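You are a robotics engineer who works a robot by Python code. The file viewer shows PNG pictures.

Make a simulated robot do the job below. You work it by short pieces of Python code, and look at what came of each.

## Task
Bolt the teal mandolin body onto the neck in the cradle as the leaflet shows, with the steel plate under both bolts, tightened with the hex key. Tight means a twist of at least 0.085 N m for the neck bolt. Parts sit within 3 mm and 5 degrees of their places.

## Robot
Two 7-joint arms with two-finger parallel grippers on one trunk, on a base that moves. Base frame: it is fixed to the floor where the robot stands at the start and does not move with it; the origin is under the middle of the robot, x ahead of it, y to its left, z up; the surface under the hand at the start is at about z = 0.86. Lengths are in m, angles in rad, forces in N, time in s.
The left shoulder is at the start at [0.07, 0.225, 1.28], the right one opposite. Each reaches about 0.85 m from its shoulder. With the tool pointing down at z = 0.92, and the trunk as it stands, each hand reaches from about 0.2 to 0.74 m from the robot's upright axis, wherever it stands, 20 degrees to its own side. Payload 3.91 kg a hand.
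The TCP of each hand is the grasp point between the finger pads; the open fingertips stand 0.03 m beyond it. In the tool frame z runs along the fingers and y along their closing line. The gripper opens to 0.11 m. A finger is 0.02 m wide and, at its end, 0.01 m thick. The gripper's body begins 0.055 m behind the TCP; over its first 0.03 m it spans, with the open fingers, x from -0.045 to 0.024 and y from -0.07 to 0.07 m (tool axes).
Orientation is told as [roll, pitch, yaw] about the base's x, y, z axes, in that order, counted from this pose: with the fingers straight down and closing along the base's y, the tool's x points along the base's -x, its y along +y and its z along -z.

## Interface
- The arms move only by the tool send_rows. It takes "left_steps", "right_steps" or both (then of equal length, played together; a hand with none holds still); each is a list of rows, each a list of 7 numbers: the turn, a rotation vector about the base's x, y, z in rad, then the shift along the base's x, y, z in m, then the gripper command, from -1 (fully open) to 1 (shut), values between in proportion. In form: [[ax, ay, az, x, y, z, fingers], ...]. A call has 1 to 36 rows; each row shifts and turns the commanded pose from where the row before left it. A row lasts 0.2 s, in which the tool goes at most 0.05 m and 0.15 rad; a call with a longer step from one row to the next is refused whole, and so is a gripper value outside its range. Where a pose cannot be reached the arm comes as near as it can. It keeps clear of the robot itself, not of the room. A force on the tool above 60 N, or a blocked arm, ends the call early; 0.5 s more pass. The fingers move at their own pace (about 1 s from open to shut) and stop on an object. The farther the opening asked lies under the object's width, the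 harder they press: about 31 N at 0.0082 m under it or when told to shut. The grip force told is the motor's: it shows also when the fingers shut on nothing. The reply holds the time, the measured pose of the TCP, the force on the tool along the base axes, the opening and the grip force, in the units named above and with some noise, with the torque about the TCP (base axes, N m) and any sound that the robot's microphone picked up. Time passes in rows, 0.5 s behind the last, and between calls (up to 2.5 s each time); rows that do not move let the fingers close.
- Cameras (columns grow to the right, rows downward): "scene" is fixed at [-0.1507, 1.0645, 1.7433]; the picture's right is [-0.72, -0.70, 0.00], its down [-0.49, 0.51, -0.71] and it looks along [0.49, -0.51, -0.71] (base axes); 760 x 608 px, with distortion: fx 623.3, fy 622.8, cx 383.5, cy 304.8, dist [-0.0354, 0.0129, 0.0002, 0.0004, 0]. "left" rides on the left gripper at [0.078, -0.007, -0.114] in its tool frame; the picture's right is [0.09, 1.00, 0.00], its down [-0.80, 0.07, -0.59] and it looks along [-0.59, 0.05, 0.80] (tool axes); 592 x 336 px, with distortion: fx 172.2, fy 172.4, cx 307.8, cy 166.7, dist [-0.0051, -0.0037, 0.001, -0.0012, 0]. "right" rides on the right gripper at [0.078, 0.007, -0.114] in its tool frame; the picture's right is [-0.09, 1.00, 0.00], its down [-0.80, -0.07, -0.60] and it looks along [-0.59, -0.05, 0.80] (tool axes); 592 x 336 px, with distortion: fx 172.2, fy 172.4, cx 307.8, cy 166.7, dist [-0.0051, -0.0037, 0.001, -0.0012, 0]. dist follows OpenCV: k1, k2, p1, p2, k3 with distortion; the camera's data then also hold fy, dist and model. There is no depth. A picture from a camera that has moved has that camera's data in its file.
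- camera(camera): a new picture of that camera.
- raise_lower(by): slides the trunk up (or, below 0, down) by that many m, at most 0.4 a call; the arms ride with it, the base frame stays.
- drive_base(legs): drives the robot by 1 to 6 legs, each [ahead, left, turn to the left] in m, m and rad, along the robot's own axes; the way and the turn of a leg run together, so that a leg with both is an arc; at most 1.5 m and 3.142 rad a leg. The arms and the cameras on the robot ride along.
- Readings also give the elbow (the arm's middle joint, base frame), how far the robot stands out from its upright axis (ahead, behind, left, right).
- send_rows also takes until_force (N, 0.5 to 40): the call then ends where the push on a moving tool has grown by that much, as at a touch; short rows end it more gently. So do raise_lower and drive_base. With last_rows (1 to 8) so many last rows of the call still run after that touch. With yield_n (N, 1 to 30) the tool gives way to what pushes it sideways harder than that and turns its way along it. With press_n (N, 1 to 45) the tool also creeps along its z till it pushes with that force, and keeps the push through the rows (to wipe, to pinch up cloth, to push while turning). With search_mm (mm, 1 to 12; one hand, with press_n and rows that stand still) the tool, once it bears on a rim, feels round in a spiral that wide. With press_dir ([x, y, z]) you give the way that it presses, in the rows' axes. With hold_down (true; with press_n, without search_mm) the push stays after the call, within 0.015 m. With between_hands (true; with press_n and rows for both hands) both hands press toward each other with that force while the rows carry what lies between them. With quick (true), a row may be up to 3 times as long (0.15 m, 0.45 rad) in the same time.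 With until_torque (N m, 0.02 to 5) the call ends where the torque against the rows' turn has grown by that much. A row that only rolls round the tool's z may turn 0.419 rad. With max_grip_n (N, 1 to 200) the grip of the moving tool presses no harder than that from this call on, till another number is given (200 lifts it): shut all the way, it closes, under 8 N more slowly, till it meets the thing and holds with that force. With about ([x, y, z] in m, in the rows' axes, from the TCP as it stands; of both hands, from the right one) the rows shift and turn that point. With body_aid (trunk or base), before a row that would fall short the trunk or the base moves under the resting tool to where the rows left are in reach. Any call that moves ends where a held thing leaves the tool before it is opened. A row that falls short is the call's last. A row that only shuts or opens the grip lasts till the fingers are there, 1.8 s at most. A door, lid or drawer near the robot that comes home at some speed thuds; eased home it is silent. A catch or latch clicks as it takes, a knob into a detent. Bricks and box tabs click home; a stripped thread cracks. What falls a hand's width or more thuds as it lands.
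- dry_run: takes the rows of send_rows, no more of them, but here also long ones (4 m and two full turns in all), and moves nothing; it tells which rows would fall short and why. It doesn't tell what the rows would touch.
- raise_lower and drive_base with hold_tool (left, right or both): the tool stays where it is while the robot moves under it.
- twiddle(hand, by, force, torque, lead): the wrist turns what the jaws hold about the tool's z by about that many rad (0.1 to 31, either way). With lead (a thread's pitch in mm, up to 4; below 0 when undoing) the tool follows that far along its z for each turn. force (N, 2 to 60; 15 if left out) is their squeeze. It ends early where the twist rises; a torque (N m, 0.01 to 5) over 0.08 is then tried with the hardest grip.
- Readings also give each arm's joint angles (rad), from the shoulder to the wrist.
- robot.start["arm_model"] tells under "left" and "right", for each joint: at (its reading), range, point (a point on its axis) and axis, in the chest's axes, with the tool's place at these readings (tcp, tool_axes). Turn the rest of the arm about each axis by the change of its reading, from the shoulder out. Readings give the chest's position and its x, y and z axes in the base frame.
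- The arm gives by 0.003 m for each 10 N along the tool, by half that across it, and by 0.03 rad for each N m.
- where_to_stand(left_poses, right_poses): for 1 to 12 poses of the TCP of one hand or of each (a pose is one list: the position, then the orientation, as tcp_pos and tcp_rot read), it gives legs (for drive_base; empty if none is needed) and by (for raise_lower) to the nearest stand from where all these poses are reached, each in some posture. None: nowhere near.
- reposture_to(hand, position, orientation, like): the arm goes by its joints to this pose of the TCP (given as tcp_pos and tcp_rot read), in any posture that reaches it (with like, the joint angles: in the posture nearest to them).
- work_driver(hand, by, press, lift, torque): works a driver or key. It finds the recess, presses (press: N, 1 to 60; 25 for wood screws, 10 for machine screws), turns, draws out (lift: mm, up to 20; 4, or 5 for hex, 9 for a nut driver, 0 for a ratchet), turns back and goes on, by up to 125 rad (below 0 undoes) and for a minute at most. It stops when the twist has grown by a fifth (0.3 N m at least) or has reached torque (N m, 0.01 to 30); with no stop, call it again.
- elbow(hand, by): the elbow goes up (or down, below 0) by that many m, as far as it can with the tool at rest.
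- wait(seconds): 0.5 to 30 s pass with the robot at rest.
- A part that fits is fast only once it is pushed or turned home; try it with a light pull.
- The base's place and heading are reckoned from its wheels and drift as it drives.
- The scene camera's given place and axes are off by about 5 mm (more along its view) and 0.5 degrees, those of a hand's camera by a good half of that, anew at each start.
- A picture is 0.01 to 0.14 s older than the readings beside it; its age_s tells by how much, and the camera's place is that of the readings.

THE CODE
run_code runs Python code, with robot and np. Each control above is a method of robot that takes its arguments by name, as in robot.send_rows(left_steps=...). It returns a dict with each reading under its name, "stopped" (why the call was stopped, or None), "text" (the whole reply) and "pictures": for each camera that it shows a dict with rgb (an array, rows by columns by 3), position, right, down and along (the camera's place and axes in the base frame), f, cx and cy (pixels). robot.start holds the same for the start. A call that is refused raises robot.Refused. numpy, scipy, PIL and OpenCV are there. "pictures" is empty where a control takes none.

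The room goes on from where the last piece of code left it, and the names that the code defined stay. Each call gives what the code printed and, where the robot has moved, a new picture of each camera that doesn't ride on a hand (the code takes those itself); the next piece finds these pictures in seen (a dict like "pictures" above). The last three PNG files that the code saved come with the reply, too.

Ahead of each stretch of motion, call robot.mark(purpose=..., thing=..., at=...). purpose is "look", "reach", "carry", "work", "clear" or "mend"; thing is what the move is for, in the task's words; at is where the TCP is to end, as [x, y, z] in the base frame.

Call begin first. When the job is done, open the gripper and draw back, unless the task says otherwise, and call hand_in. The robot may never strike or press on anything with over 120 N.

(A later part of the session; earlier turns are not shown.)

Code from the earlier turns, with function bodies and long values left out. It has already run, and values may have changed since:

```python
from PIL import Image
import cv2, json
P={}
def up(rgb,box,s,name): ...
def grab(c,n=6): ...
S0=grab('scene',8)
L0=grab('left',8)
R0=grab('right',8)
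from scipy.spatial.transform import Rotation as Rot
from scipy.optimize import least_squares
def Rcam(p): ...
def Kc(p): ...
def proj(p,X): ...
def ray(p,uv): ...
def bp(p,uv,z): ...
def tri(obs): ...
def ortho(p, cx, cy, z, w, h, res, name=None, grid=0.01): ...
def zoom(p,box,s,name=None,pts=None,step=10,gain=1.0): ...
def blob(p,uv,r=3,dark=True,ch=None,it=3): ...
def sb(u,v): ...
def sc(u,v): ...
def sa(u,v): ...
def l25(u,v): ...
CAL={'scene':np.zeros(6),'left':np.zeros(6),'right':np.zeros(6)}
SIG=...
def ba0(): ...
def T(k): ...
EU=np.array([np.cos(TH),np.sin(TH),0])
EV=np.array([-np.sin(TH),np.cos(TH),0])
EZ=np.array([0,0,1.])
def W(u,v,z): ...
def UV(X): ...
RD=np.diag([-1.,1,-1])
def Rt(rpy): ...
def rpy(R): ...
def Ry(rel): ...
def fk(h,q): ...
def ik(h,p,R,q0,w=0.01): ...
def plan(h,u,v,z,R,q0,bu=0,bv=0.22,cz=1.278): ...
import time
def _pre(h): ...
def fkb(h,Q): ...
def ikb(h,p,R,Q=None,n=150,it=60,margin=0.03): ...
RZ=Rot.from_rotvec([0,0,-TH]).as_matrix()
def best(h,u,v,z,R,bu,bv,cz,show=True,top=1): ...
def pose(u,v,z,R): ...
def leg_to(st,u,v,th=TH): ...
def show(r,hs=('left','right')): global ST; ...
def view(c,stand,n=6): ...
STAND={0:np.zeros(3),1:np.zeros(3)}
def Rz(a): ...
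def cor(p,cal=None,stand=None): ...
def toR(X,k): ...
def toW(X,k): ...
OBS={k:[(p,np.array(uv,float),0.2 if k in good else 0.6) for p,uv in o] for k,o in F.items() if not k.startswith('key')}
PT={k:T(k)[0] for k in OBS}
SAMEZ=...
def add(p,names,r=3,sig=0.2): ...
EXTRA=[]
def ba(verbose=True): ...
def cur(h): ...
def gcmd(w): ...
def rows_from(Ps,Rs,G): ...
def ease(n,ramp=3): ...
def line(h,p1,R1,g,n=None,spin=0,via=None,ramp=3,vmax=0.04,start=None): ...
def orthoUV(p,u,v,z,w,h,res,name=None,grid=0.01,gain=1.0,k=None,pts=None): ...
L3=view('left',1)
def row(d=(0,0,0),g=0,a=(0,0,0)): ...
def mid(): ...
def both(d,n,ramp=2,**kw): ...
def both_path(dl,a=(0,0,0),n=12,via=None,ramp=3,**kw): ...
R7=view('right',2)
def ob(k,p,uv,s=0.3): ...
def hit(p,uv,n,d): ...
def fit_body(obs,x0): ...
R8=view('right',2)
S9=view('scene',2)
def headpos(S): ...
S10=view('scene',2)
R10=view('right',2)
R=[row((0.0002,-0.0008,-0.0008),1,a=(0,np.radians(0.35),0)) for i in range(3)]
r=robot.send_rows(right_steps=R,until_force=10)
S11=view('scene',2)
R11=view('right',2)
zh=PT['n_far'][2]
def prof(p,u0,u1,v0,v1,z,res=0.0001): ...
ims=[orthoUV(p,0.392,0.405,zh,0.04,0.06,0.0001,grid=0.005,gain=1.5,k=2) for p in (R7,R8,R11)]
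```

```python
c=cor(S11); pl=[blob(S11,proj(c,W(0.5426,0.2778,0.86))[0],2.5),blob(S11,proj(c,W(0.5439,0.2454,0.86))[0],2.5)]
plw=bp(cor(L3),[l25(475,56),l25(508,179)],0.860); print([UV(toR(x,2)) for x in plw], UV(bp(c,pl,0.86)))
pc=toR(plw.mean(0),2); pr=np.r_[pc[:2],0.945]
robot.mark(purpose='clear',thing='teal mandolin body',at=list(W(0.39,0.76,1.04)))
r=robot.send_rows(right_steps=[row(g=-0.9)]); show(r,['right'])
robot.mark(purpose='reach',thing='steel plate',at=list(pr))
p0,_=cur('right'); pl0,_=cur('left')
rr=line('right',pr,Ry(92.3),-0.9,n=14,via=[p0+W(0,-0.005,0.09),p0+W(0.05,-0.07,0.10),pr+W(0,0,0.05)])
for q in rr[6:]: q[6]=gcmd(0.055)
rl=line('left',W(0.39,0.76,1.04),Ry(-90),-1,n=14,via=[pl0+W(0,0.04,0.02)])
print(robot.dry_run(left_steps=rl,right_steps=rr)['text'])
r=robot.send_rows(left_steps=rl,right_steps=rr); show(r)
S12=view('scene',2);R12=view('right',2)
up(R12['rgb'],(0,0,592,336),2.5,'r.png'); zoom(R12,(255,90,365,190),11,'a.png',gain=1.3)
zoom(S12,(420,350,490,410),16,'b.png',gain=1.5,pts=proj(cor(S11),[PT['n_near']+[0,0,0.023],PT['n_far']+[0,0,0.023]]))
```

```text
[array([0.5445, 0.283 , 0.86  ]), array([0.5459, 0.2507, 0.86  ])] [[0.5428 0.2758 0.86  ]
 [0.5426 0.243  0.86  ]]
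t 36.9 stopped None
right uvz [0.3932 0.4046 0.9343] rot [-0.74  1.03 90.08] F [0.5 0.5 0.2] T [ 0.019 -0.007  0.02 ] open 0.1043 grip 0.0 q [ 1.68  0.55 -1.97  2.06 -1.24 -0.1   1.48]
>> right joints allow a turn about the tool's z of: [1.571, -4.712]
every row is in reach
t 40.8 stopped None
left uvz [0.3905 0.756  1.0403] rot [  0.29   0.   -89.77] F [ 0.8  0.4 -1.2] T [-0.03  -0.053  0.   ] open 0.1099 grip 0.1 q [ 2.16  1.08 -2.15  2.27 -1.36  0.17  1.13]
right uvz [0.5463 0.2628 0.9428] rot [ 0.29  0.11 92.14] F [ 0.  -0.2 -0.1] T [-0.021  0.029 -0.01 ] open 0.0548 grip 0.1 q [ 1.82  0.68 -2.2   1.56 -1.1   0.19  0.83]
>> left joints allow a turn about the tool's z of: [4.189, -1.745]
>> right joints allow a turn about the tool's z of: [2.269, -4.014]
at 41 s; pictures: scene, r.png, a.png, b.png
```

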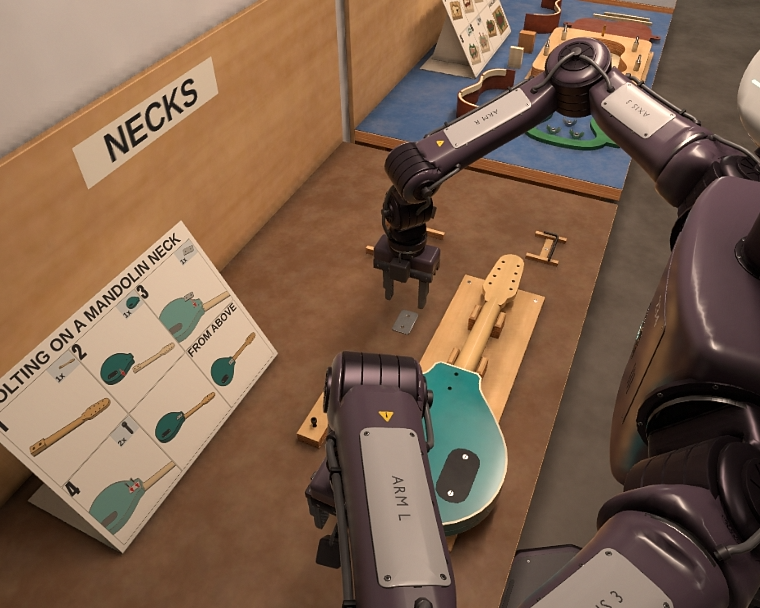

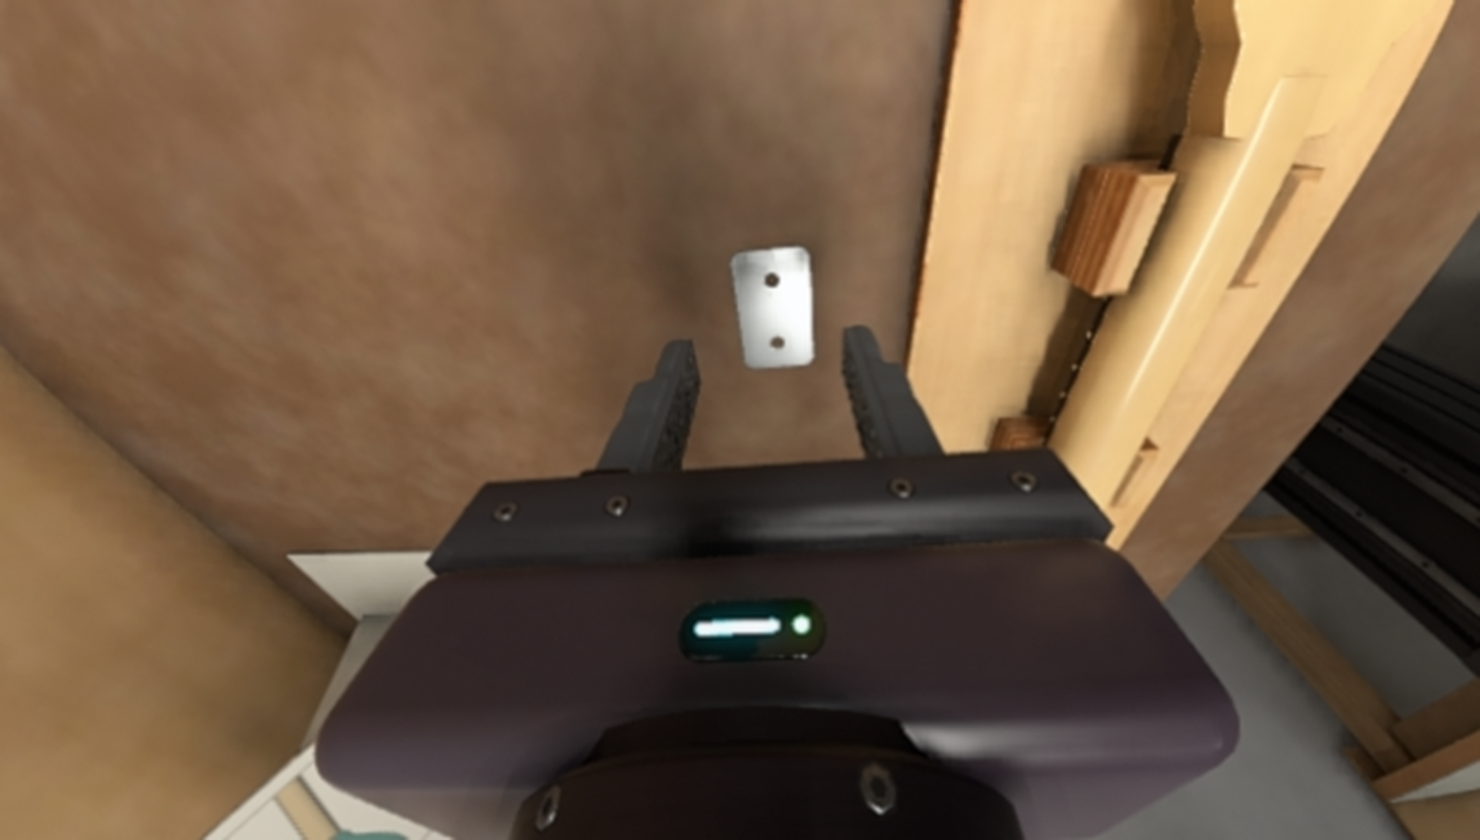

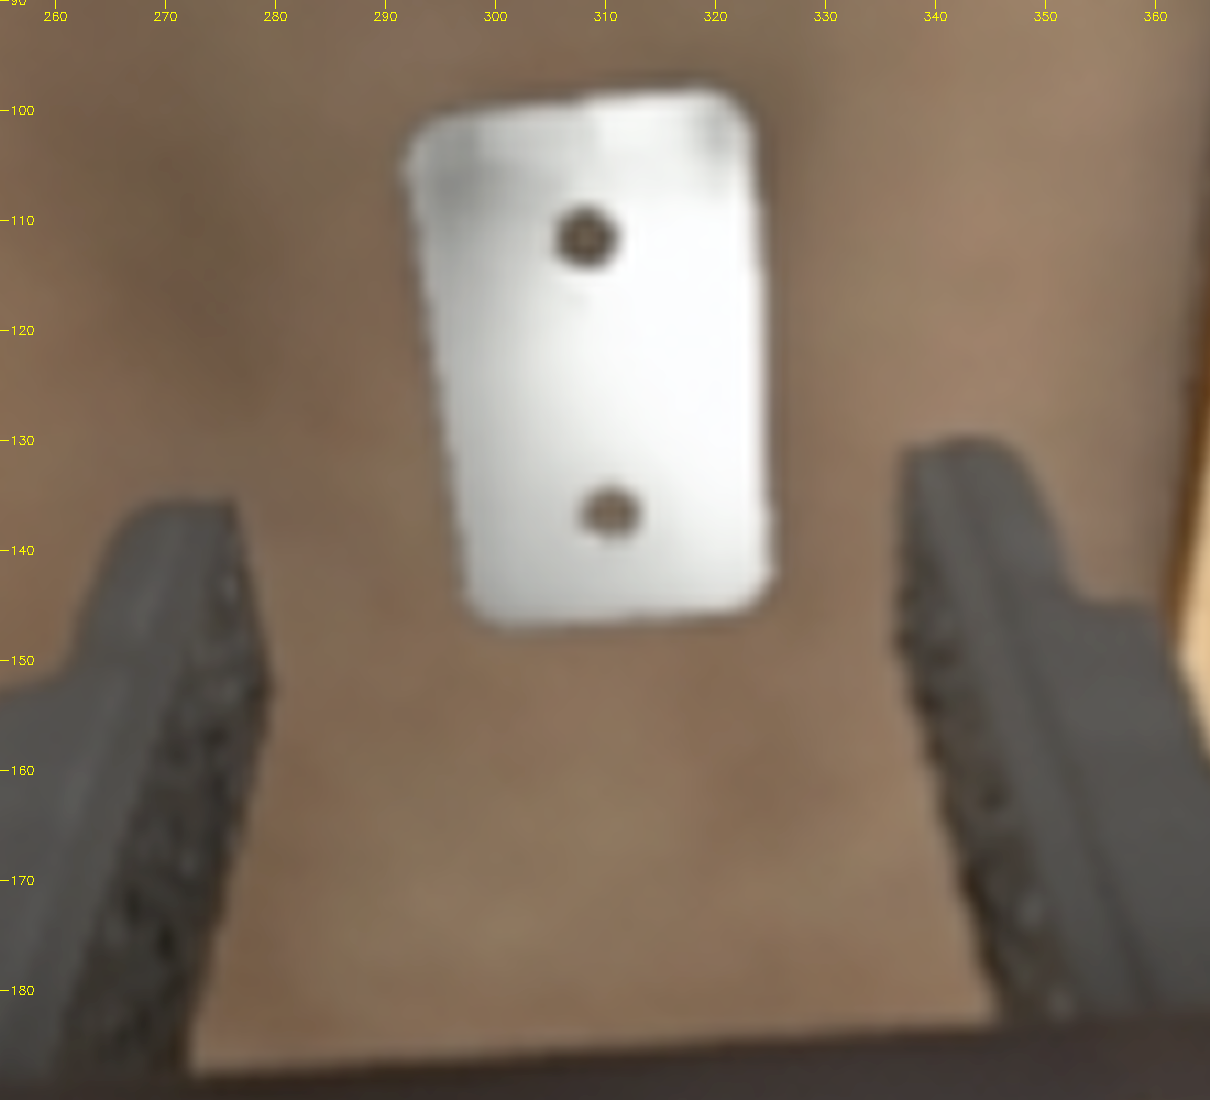

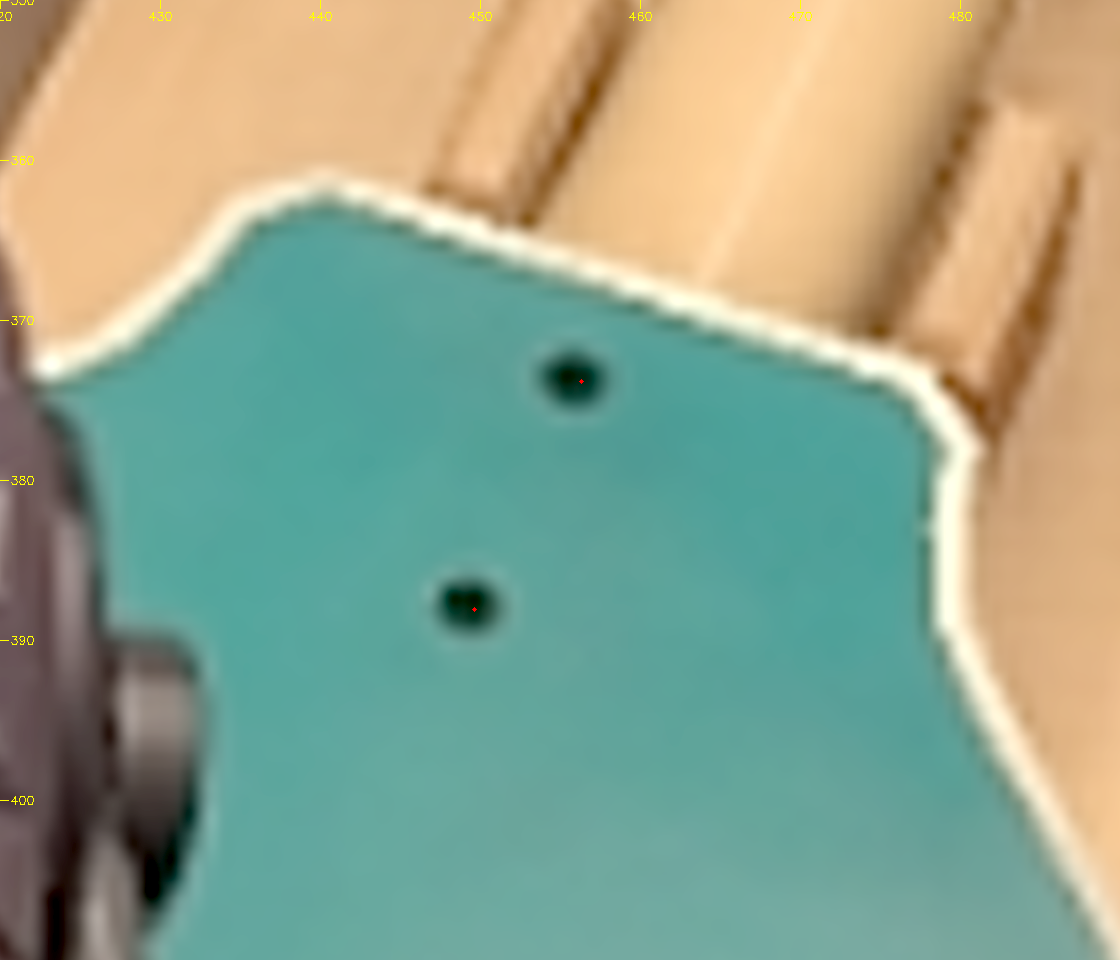

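```python
def toolframe(p):
    # tool pose (reckoned) from the nominal camera pose of a hand picture
    Rm,tm=MNT[p['cam']]; Rc=Rcam(p); Rtool=Rc.T@Rm; return p['position']-Rtool@tm,Rtool
MNT={}
for h in ('left','right'):
    Rs=[];ts=[]
    for i in range(4):
        r_=robot.camera(camera=h); p=r_['pictures'][h]; Rtool=Rt(r_[h+'_tcp_rot']); Rs.append(Rcam(p)@Rtool); ts.append(Rtool.T@(p['position']-np.array(r_[h+'_tcp_pos'])))
    U,s,Vt=np.linalg.svd(np.mean(Rs,0)); MNT[h]=(U@Vt,np.mean(ts,0)); print(h,MNT[h],np.std(ts,0))
def toolcam(h,cal=None):
    p=dict(P[h]); p['position']=MNT[h][1]; p['right'],p['down'],p['along']=MNT[h][0]; p['cam']=h; p['stand']=0
    return cor(p,cal)
w=0.0548/2
tips=np.array([[0.01,-w,0.03],[0.01,w,0.03],[-0.01,-w,0.03],[-0.01,w,0.03]]); tuv=np.array([(276.3,135.3),(336.8,130.8),(279.8,152.3),(336.3,148.3)])
print(proj(toolcam('right'),tips)-tuv)
print(hit(toolcam('right'),tuv,EZ,0.03))
for k,a,b,s_ in [('pA',(308.3,111.6),l25(508,179),pl[1]),('pB',(310.5,136.5),l25(475,56),pl[0])]:
    ob(k,R12,blob(R12,a,4.5),0.15); ob(k,L3,blob(L3,b,7),0.3)
    PT[k]=tri([(cor(p),uv) for p,uv,s in OBS[k]])[0]
SAMEZ.append(('pA','pB'))
ba()
for k in ('pA','pB','n_far','n_near'): print(k,UV(toR(PT[k],2)))
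print(hit(toolcam('right'),tuv,EZ,0.03))
orthoUV(R12,0.545,0.267,PT['pA'][2],0.08,0.06,0.0001,'a.png',grid=0.005,k=2)
```

```text
Traceback (most recent call last):
  File "code29", line 9, in <module>
    r_=robot.camera(camera=h); p=r_['pictures'][h]; Rtool=Rt(r_[h+'_tcp_rot']); Rs.append(Rcam(p)@Rtool); ts.append(Rtool.T@(p['position']-np.array(r_[h+'_tcp_pos'])))
                                                             ~~^^^^^^^^^^^^^^
KeyError: 'left_tcp_rot'
at 41 s; pictures: none, as the robot has not moved
```

```python
r_=robot.camera(camera='right'); print(r_.keys(), r_['text'])
ps=[robot.camera(camera='right')['pictures']['right'] for i in range(5)]
print(np.std([p['position'] for p in ps],0),np.std([p['along'] for p in ps],0))
L12=view('left',2,2)
def mnt(p,st,h):
    Rtool=Rt(st[h+'_tcp_rot']); return Rcam(p)@Rtool,Rtool.T@(p['position']-np.array(st[h+'_tcp_pos']))
for h,a,b in (('right',R12,R0),('left',L12,L0)):
    print(mnt(a,ST,h),'\n',mnt(b,robot.start,h))
```

```text
dict_keys(['stopped', 'text', 'taken', 'pictures']) taken
[0. 0. 0.] [0. 0. 0.]
(array([[-0.0892,  0.996 ,  0.0032],
       [-0.8012, -0.0699, -0.5943],
       [-0.5917, -0.0556,  0.8043]]), array([ 0.0792,  0.0083, -0.1138])) 
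 (array([[-0.0859,  0.9963,  0.0006],
       [-0.8026, -0.0689, -0.5925],
       [-0.5903, -0.0514,  0.8055]]), array([ 0.0778,  0.007 , -0.114 ]))
(array([[ 0.0873,  0.9962, -0.0005],
       [-0.8012,  0.0699, -0.5943],
       [-0.592 ,  0.0523,  0.8042]]), array([ 0.0778, -0.0068, -0.1138])) 
 (array([[ 0.0887,  0.9961, -0.0002],
       [-0.8019,  0.0713, -0.5931],
       [-0.5908,  0.0528,  0.8051]]), array([ 0.0795, -0.0072, -0.1127]))
at 41 s; pictures: none, as the robot has not moved
```

```python
def nominal(s):
    t=np.radians(36.4); Z=Rz(s*np.radians(5))
    return np.array([[0,1,0],[-np.cos(t),0,-np.sin(t)],[-np.sin(t),0,np.cos(t)]])@Z.T, Z@np.array([0.0783,0,-0.114])
MNT={'right':nominal(1),'left':nominal(-1)}; print(MNT)
_cor0=cor
def cor(p,cal=None,stand=None,nz=None):
    nz=p.get('nz') if nz is None else nz
    if nz is not None:
        q=dict(p); Rm,tm=MNT[p['cam']]; R=Rcam(p); tcp=p['position']-(R.T@Rm)@tm; D=Rot.from_rotvec(nz[3:]).as_matrix()
        q['position']=tcp+nz[:3]+D@(p['position']-tcp); q['right'],q['down'],q['along']=R@D.T; p=q
    return _cor0(p,cal,stand)
def toolcam(h,cal=None):
    p=dict(P[h]); p['position']=MNT[h][1]; p['right'],p['down'],p['along']=MNT[h][0]; p['cam']=h; p['stand']=0; p['nz']=None
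    return cor(p,cal)
def ba(verbose=True):
    names=list(OBS); ix={k:i for i,k in enumerate(names)}; views={}
    for k in names:
        for p,uv,s in OBS[k]: views.setdefault(id(p),[p,[],[],[]]); V=views[id(p)]; V[1].append(ix[k]);V[2].append(uv);V[3].append(s)
    hv=[V[0] for V in views.values() if V[0]['cam']!='scene']; hi={id(p):i for i,p in enumerate(hv)}
    sk=[k for k in STAND if k>0]; n0=18+3*len(sk); n1=n0+6*len(hv)
    def unpack(v):
        cal={c:v[6*i:6*i+6] for i,c in enumerate(CAL)}; st={0:np.zeros(3)}; st.update({k:v[18+3*i:21+3*i] for i,k in enumerate(sk)})
        return cal,st,v[n0:n1].reshape(-1,6),v[n1:].reshape(-1,3)
    def res(v):
        cal,st,N,X=unpack(v); r=[]
        for p,I,uv,s in views.values(): r.append(((proj(cor(p,cal,st,N[hi[id(p)]] if id(p) in hi else None),X[I])-np.array(uv))/np.array(s)[:,None]).ravel())
        for c in cal: r.append(cal[c]/SIG[c])
        for k in sk: r.append(st[k]/0.01)
        r.append((N/([0.0006]*3+[0.002]*3)).ravel())
        r.append([(X[ix[a],2]-X[ix[b],2])/0.0003 for a,b in SAMEZ])
        d=dict(zip(names,X))
        for f in EXTRA: r.append(np.ravel(f(cal,st,d)))
        return np.concatenate(r)
    v0=np.concatenate([CAL[c] for c in CAL]+[STAND[k] for k in sk]+[p.get('nz',np.zeros(6)) for p in hv]+[PT[k] for k in names])
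    s=least_squares(res,v0,x_scale=0.001,loss='soft_l1',f_scale=1.5,max_nfev=12)
    cal,st,N,X=unpack(s.x); CAL.update(cal);STAND.update(st);PT.update(dict(zip(names,X)))
    for p,n_ in zip(hv,N): p['nz']=n_
    if verbose:
        print('cost %.1f n %d'%(s.cost,len(s.fun))); print(CAL); print(STAND)
w=0.0548/2
tips=np.array([[0.01,-w,0.03],[0.01,w,0.03],[-0.01,-w,0.03],[-0.01,w,0.03]]); tuv=np.array([(276.3,135.3),(336.8,130.8),(279.8,152.3),(336.3,148.3)])
print(hit(toolcam('right'),tuv,EZ,0.03))
for k,a,b in [('pA',(308.3,111.6),l25(508,179)),('pB',(310.5,136.5),l25(475,56))]:
    ob(k,R12,blob(R12,a,4.5),0.15); ob(k,L3,blob(L3,b,7),0.3)
    PT[k]=tri([(cor(p),uv) for p,uv,s in OBS[k]])[0]
SAMEZ.append(('pA','pB'))
t0=time.time(); ba(); print(time.time()-t0)
for k in ('pA','pB','n_far','n_near','bh1'): print(k,UV(toR(PT[k],2)))
print(hit(toolcam('right'),tuv,EZ,0.03))
orthoUV(R12,0.545,0.267,PT['pA'][2],0.08,0.06,0.0001,'a.png',grid=0.005,k=2)
```

```text
{'right': (array([[-0.0872,  0.9962,  0.    ],
       [-0.8018, -0.0702, -0.5934],
       [-0.5912, -0.0517,  0.8049]]), array([ 0.078 ,  0.0068, -0.114 ])), 'left': (array([[ 0.0872,  0.9962,  0.    ],
       [-0.8018,  0.0702, -0.5934],
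       [-0.5912,  0.0517,  0.8049]]), array([ 0.078 , -0.0068, -0.114 ]))}
[[ 0.0109 -0.0276  0.03  ]
 [ 0.0108  0.028   0.03  ]
 [-0.0076 -0.0277  0.03  ]
 [-0.0076  0.0278  0.03  ]]
cost 22.3 n 372
{'scene': array([-0.0018,  0.    ,  0.009 , -0.0064,  0.0057,  0.    ]), 'left': array([ 0.0025, -0.0002, -0.0002, -0.0008, -0.003 , -0.0005]), 'right': array([ 0.0012, -0.0001, -0.0012,  0.0015, -0.0001,  0.0017])}
{0: array([0., 0., 0.]), 1: array([-0.    , -0.0014, -0.0016]), 2: array([-0.0002, -0.0029, -0.0046])}
6.523162841796875
pA [0.5431 0.2501 0.8585]
pB [0.5418 0.2824 0.8585]
n_far [0.3922 0.413  0.9173]
n_near [0.3922 0.445  0.9172]
bh1 [ 0.6354 -0.0794  0.9128]
[[ 0.0103 -0.0271  0.03  ]
 [ 0.0101  0.0285  0.03  ]
 [-0.0081 -0.0272  0.03  ]
 [-0.0083  0.0282  0.03  ]]
at 41 s; pictures: a.png
```

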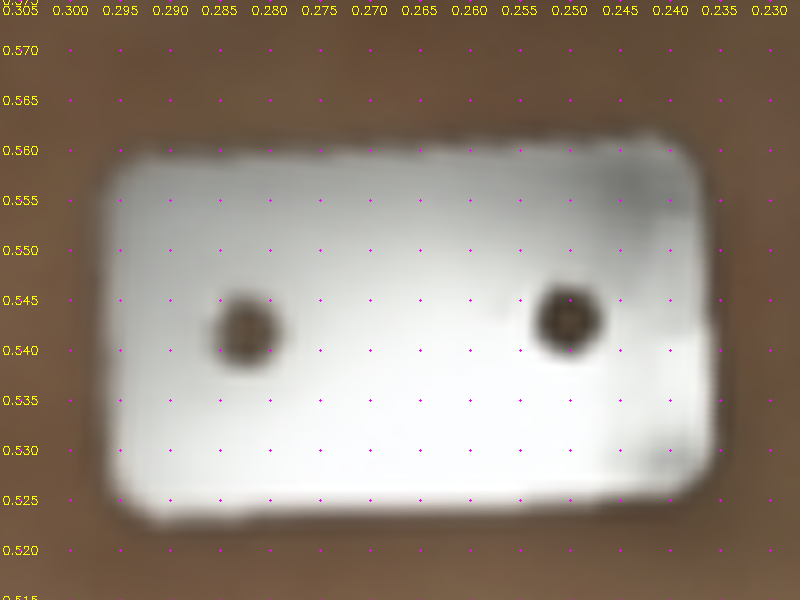

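```python
def f_tips(cal,st,d):
    X=hit(toolcam('right',cal),tuv,EZ,0.03); return [X[:,0].mean()/0.0005,X[:,1].mean()/0.0002,((X[1,1]-X[0,1]+X[3,1]-X[2,1])/2-0.0548)/0.0006]
EXTRA.append(f_tips); ba()
def tcp_of(p):
    Rm,tm=MNT[p['cam']]; Rtool=Rcam(p).T@Rm; t=p['position']-Rtool@tm; nz=p.get('nz',np.zeros(6))
    return t+nz[:3],Rot.from_rotvec(nz[3:]).as_matrix()@Rtool
def relrot(R): return Rot.from_matrix(RZ@R@RD.T).as_euler('xyz',degrees=True)
t,Rr=tcp_of(R12); print(UV(t),relrot(Rr))
pc=toR((PT['pA']+PT['pB'])/2,2); print(UV(pc))
tgt=np.r_[pc[:2],0.893]
robot.mark(purpose='reach',thing='steel plate',at=list(np.r_[pc[:2],0.886]))
Rs=Rot.from_matrix([Rr,cur('right')[1]]).mean().as_matrix()
r=robot.send_rows(right_steps=line('right',tgt,Ry(92.3),gcmd(0.047),n=5,ramp=2,start=((2*t+cur('right')[0])/3,Rs))); show(r,['right'])
r=robot.send_rows(right_steps=[row((0,0,-0.0015),gcmd(0.047))]*8,until_force=2.5); show(r,['right'])
R13=view('right',2,3); zoom(R13,(255,100,365,190),11,'a.png',gain=1.3)
```

```text
cost 23.9 n 375
{'scene': array([-0.0014,  0.0002,  0.0102, -0.0068,  0.0058,  0.0007]), 'left': array([ 0.0023,  0.    , -0.0001, -0.0012, -0.0032,  0.0003]), 'right': array([ 0.0006,  0.0006, -0.0007,  0.0006, -0.0011,  0.0023])}
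{0: array([0., 0., 0.]), 1: array([-0.0003, -0.0017, -0.002 ]), 2: array([-0.0004, -0.0041, -0.0048])}
[0.5454 0.2617 0.9428] [ 0.1039  0.0629 92.0218]
[0.5429 0.2667 0.859 ]
t 42.1 stopped None
right uvz [0.5438 0.2694 0.8934] rot [-0.06 -0.11 92.77] F [-0.4  0.3  0.4] T [-0.032  0.001  0.   ] open 0.0467 grip 0.0 q [ 1.7   0.65 -2.2   1.51 -1.02  0.13  0.82]
>> right joints allow a turn about the tool's z of: [2.269, -4.014]
t 43.4 stopped stopped in row 4 (right hand): the force on the tool changed by as much as was asked; the commanded pose now lies on the row's line, as far along as the tool got
right uvz [0.5431 0.2688 0.8916] rot [-0.11 -0.06 92.54] F [0.4 0.2 0.2] T [ 0.006 -0.013  0.   ] open 0.0467 grip 0.1 q [ 1.7   0.65 -2.2   1.5  -1.02  0.13  0.82]
>> right joints allow a turn about the tool's z of: [2.443, -4.014]
>> stopped in row 4 (right hand): the force on the tool changed by as much as was asked; the commanded pose now lies on the row's line, as far along as the tool got
at 43 s; pictures: scene, a.png
```

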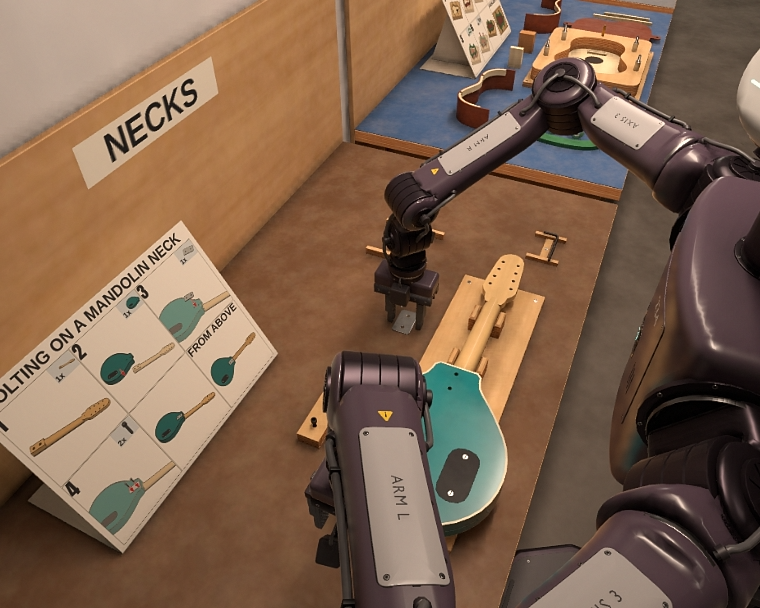

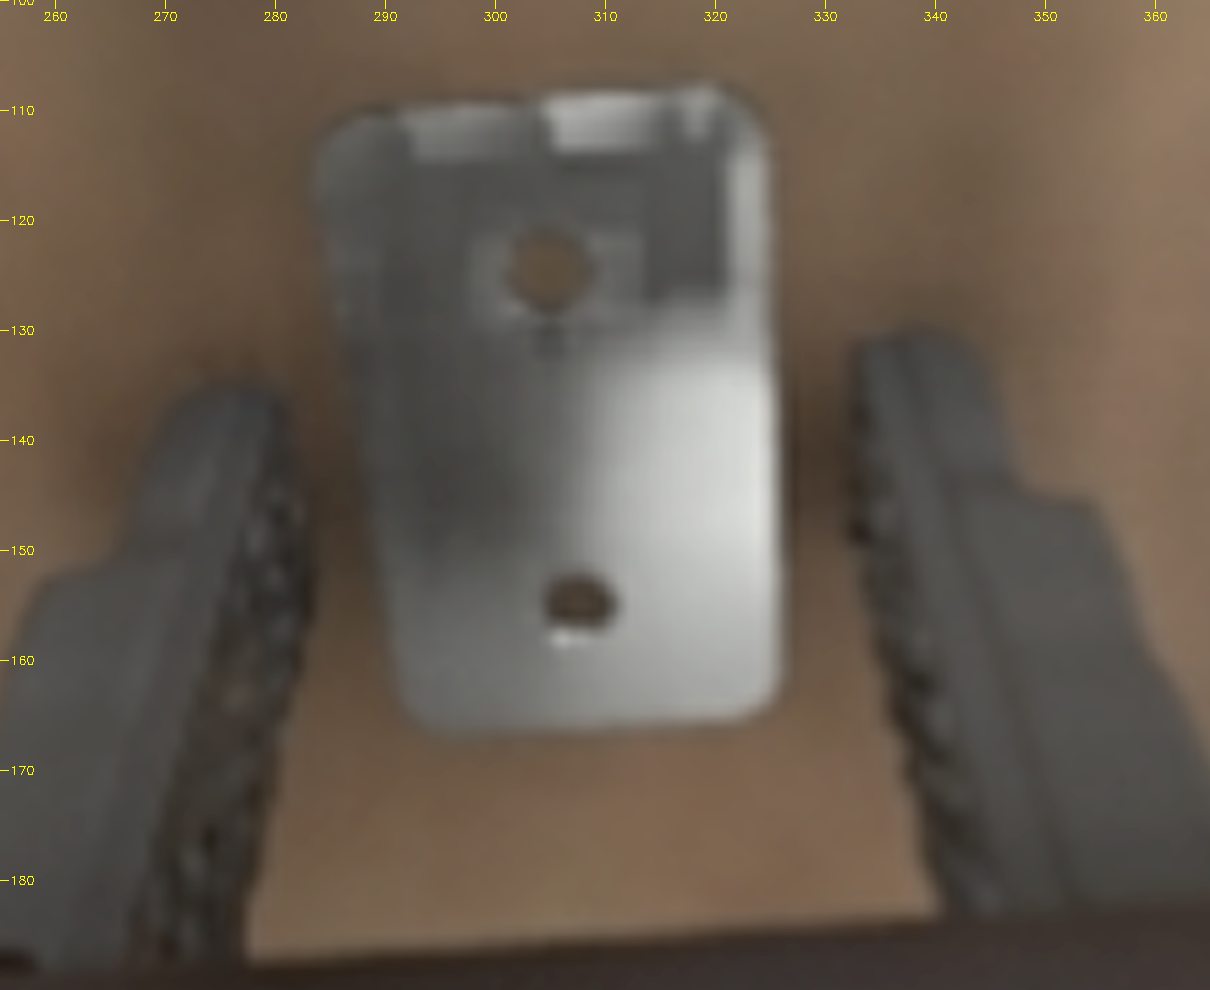

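```python
tc=toolcam('right')
for z in (0.028,0.030,0.032):
    X=hit(tc,[(304.9,124.6),(307.8,155.0)],EZ,z); print(z,X,np.linalg.norm(X[0]-X[1]))
g=gcmd(0.047)
r=robot.send_rows(right_steps=[row((0,-0.0005,0),g)]*3+[row(g=1)]*6,press_n=3,max_grip_n=7); show(r,['right'])
R14=view('right',2,3); zoom(R14,(255,100,365,190),11,'a.png',gain=1.3)
```

```text
0.028 [[ 0.0185 -0.0003  0.028 ]
 [-0.013  -0.0004  0.028 ]] 0.03156294620226653
0.03 [[ 0.0177 -0.0004  0.03  ]
 [-0.0143 -0.0005  0.03  ]] 0.03200444719067514
0.032 [[ 0.0169 -0.0005  0.032 ]
 [-0.0156 -0.0006  0.032 ]] 0.03244594817908374
t 46.3 stopped None
right uvz [0.544  0.2658 0.8888] rot [ 0.06 -0.17 92.49] F [-0.3  0.1  3.8] T [0.008 0.05  0.02 ] open 0.0353 grip 8.6 q [ 1.69  0.65 -2.2   1.49 -1.02  0.14  0.82]
>> right joints allow a turn about the tool's z of: [2.443, -4.014]
at 46 s; pictures: scene, a.png
```

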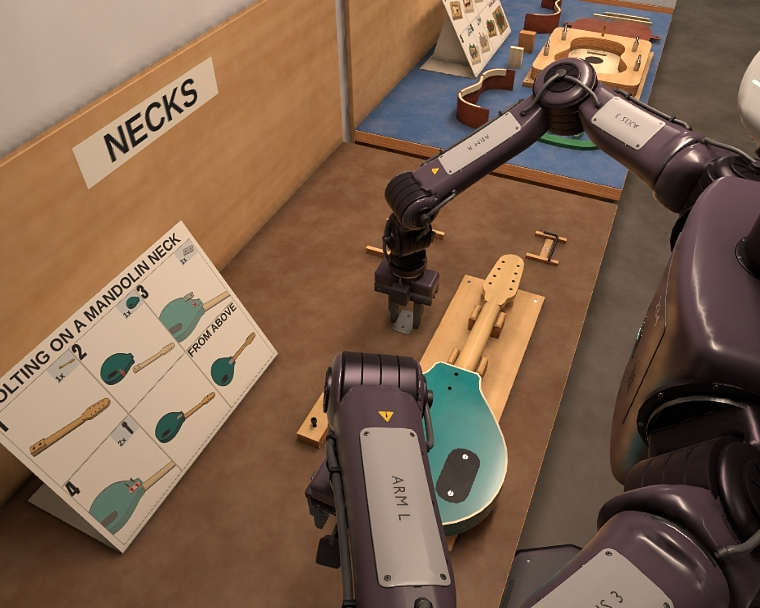

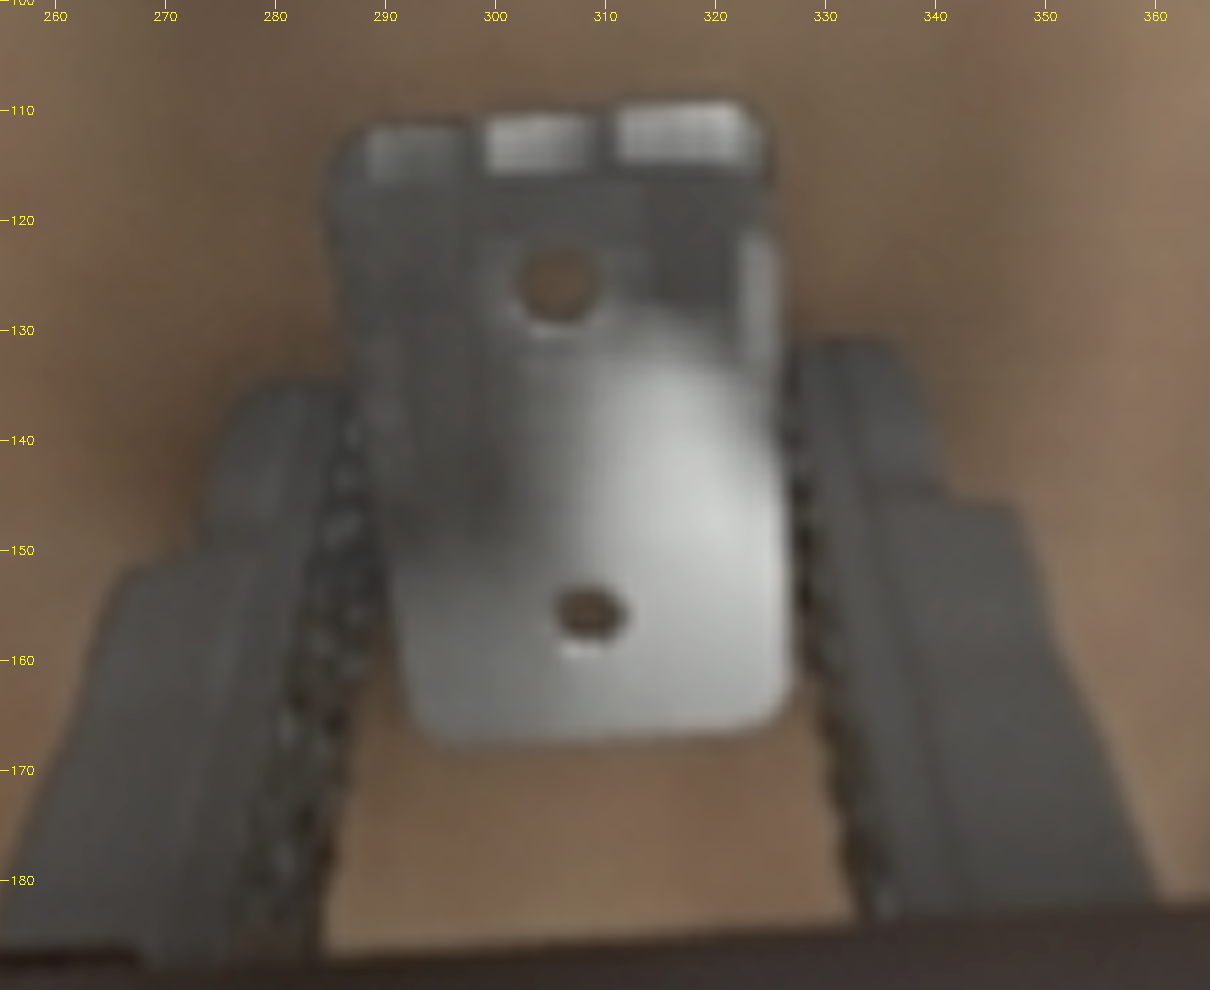

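```python
robot.mark(purpose='carry',thing='steel plate',at=list(W(0.3925,0.429,0.971)))
r=robot.send_rows(right_steps=[row((0,0,d),1) for d in (0.003,0.006,0.006)]); show(r,['right'])
R15=view('right',2,4); zoom(R15,(255,100,365,190),11,'a.png',gain=1.3)
```

```text
t 47.4 stopped None
right uvz [0.5426 0.2666 0.9046] rot [ 0.11 -0.23 92.49] F [-0.5 -0.  -0.6] T [0.013 0.006 0.02 ] open 0.0353 grip 8.6 q [ 1.72  0.67 -2.19  1.52 -1.05  0.14  0.82]
>> right joints allow a turn about the tool's z of: [2.269, -4.014]
at 47 s; pictures: scene, a.png
```

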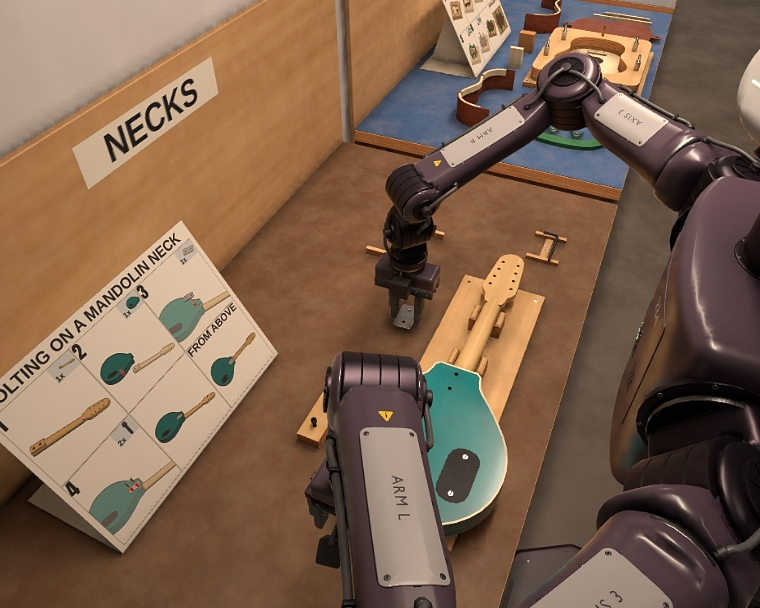

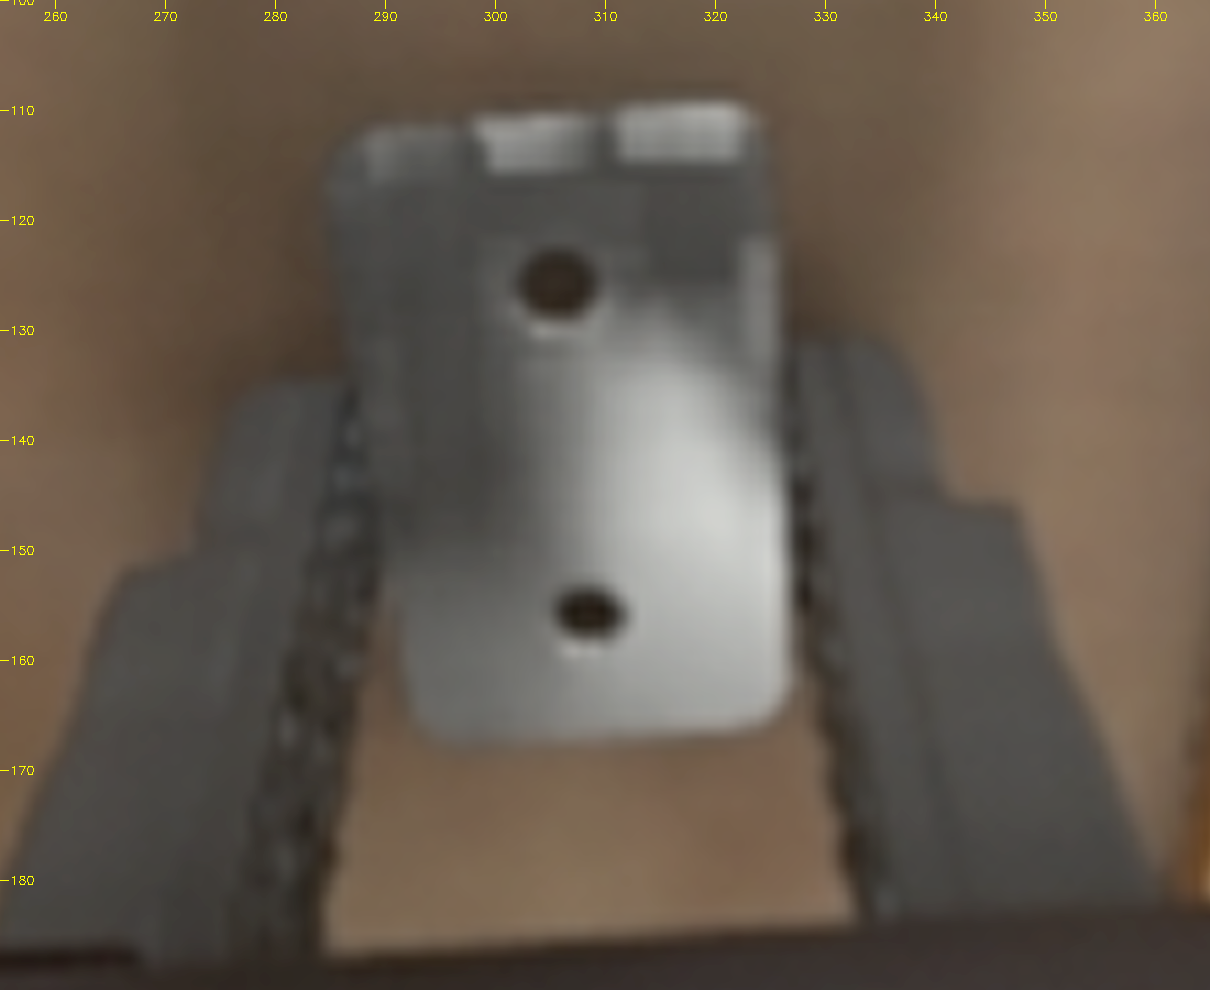

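```python
tc=toolcam('right')
ph=hit(tc,[blob(R15,(305.8,126),6),blob(R15,(308.6,155.7),5)],EZ,0.0288); print(ph,np.linalg.norm(ph[0]-ph[1]))
def est(p,h='right'):
    t,Rr=tcp_of(p); t2,R2_=cur(h); return (t+t2)/2,Rot.from_matrix([Rr,R2_]).mean().as_matrix()
st=est(R15)
tgt=W(0.3926,0.430,0.979)
rr=line('right',tgt,Ry(90.2),1,n=14,via=[st[0]+W(0,0,0.09),tgt+W(0.03,-0.03,0.03)],start=st)
r=robot.send_rows(right_steps=rr); show(r,['right'])
S16=view('scene',2);R16=view('right',2); zoom(R16,(245,95,370,190),10,'a.png',gain=1.3)
zoom(S16,(420,350,490,410),16,'b.png',gain=1.5,pts=[blob(S12,(455.9,373.7),3.5,ch=1),blob(S12,(449.2,387.8),3.5,ch=1)])
```

```text
[[ 0.0172  0.0003  0.0288]
 [-0.0142 -0.0003  0.0288]] 0.03139205074063182
t 50.4 stopped None
right uvz [0.3934 0.4307 0.9782] rot [-0.17  0.23 90.25] F [ 0.3 -0.6 -0.2] T [ 0.042  0.027 -0.02 ] open 0.0353 grip 8.3 q [ 1.8   0.48 -1.96  2.09 -1.23  0.04  1.57]
>> right joints allow a turn about the tool's z of: [1.396, -4.712]
at 50 s; pictures: scene, a.png, b.png
```

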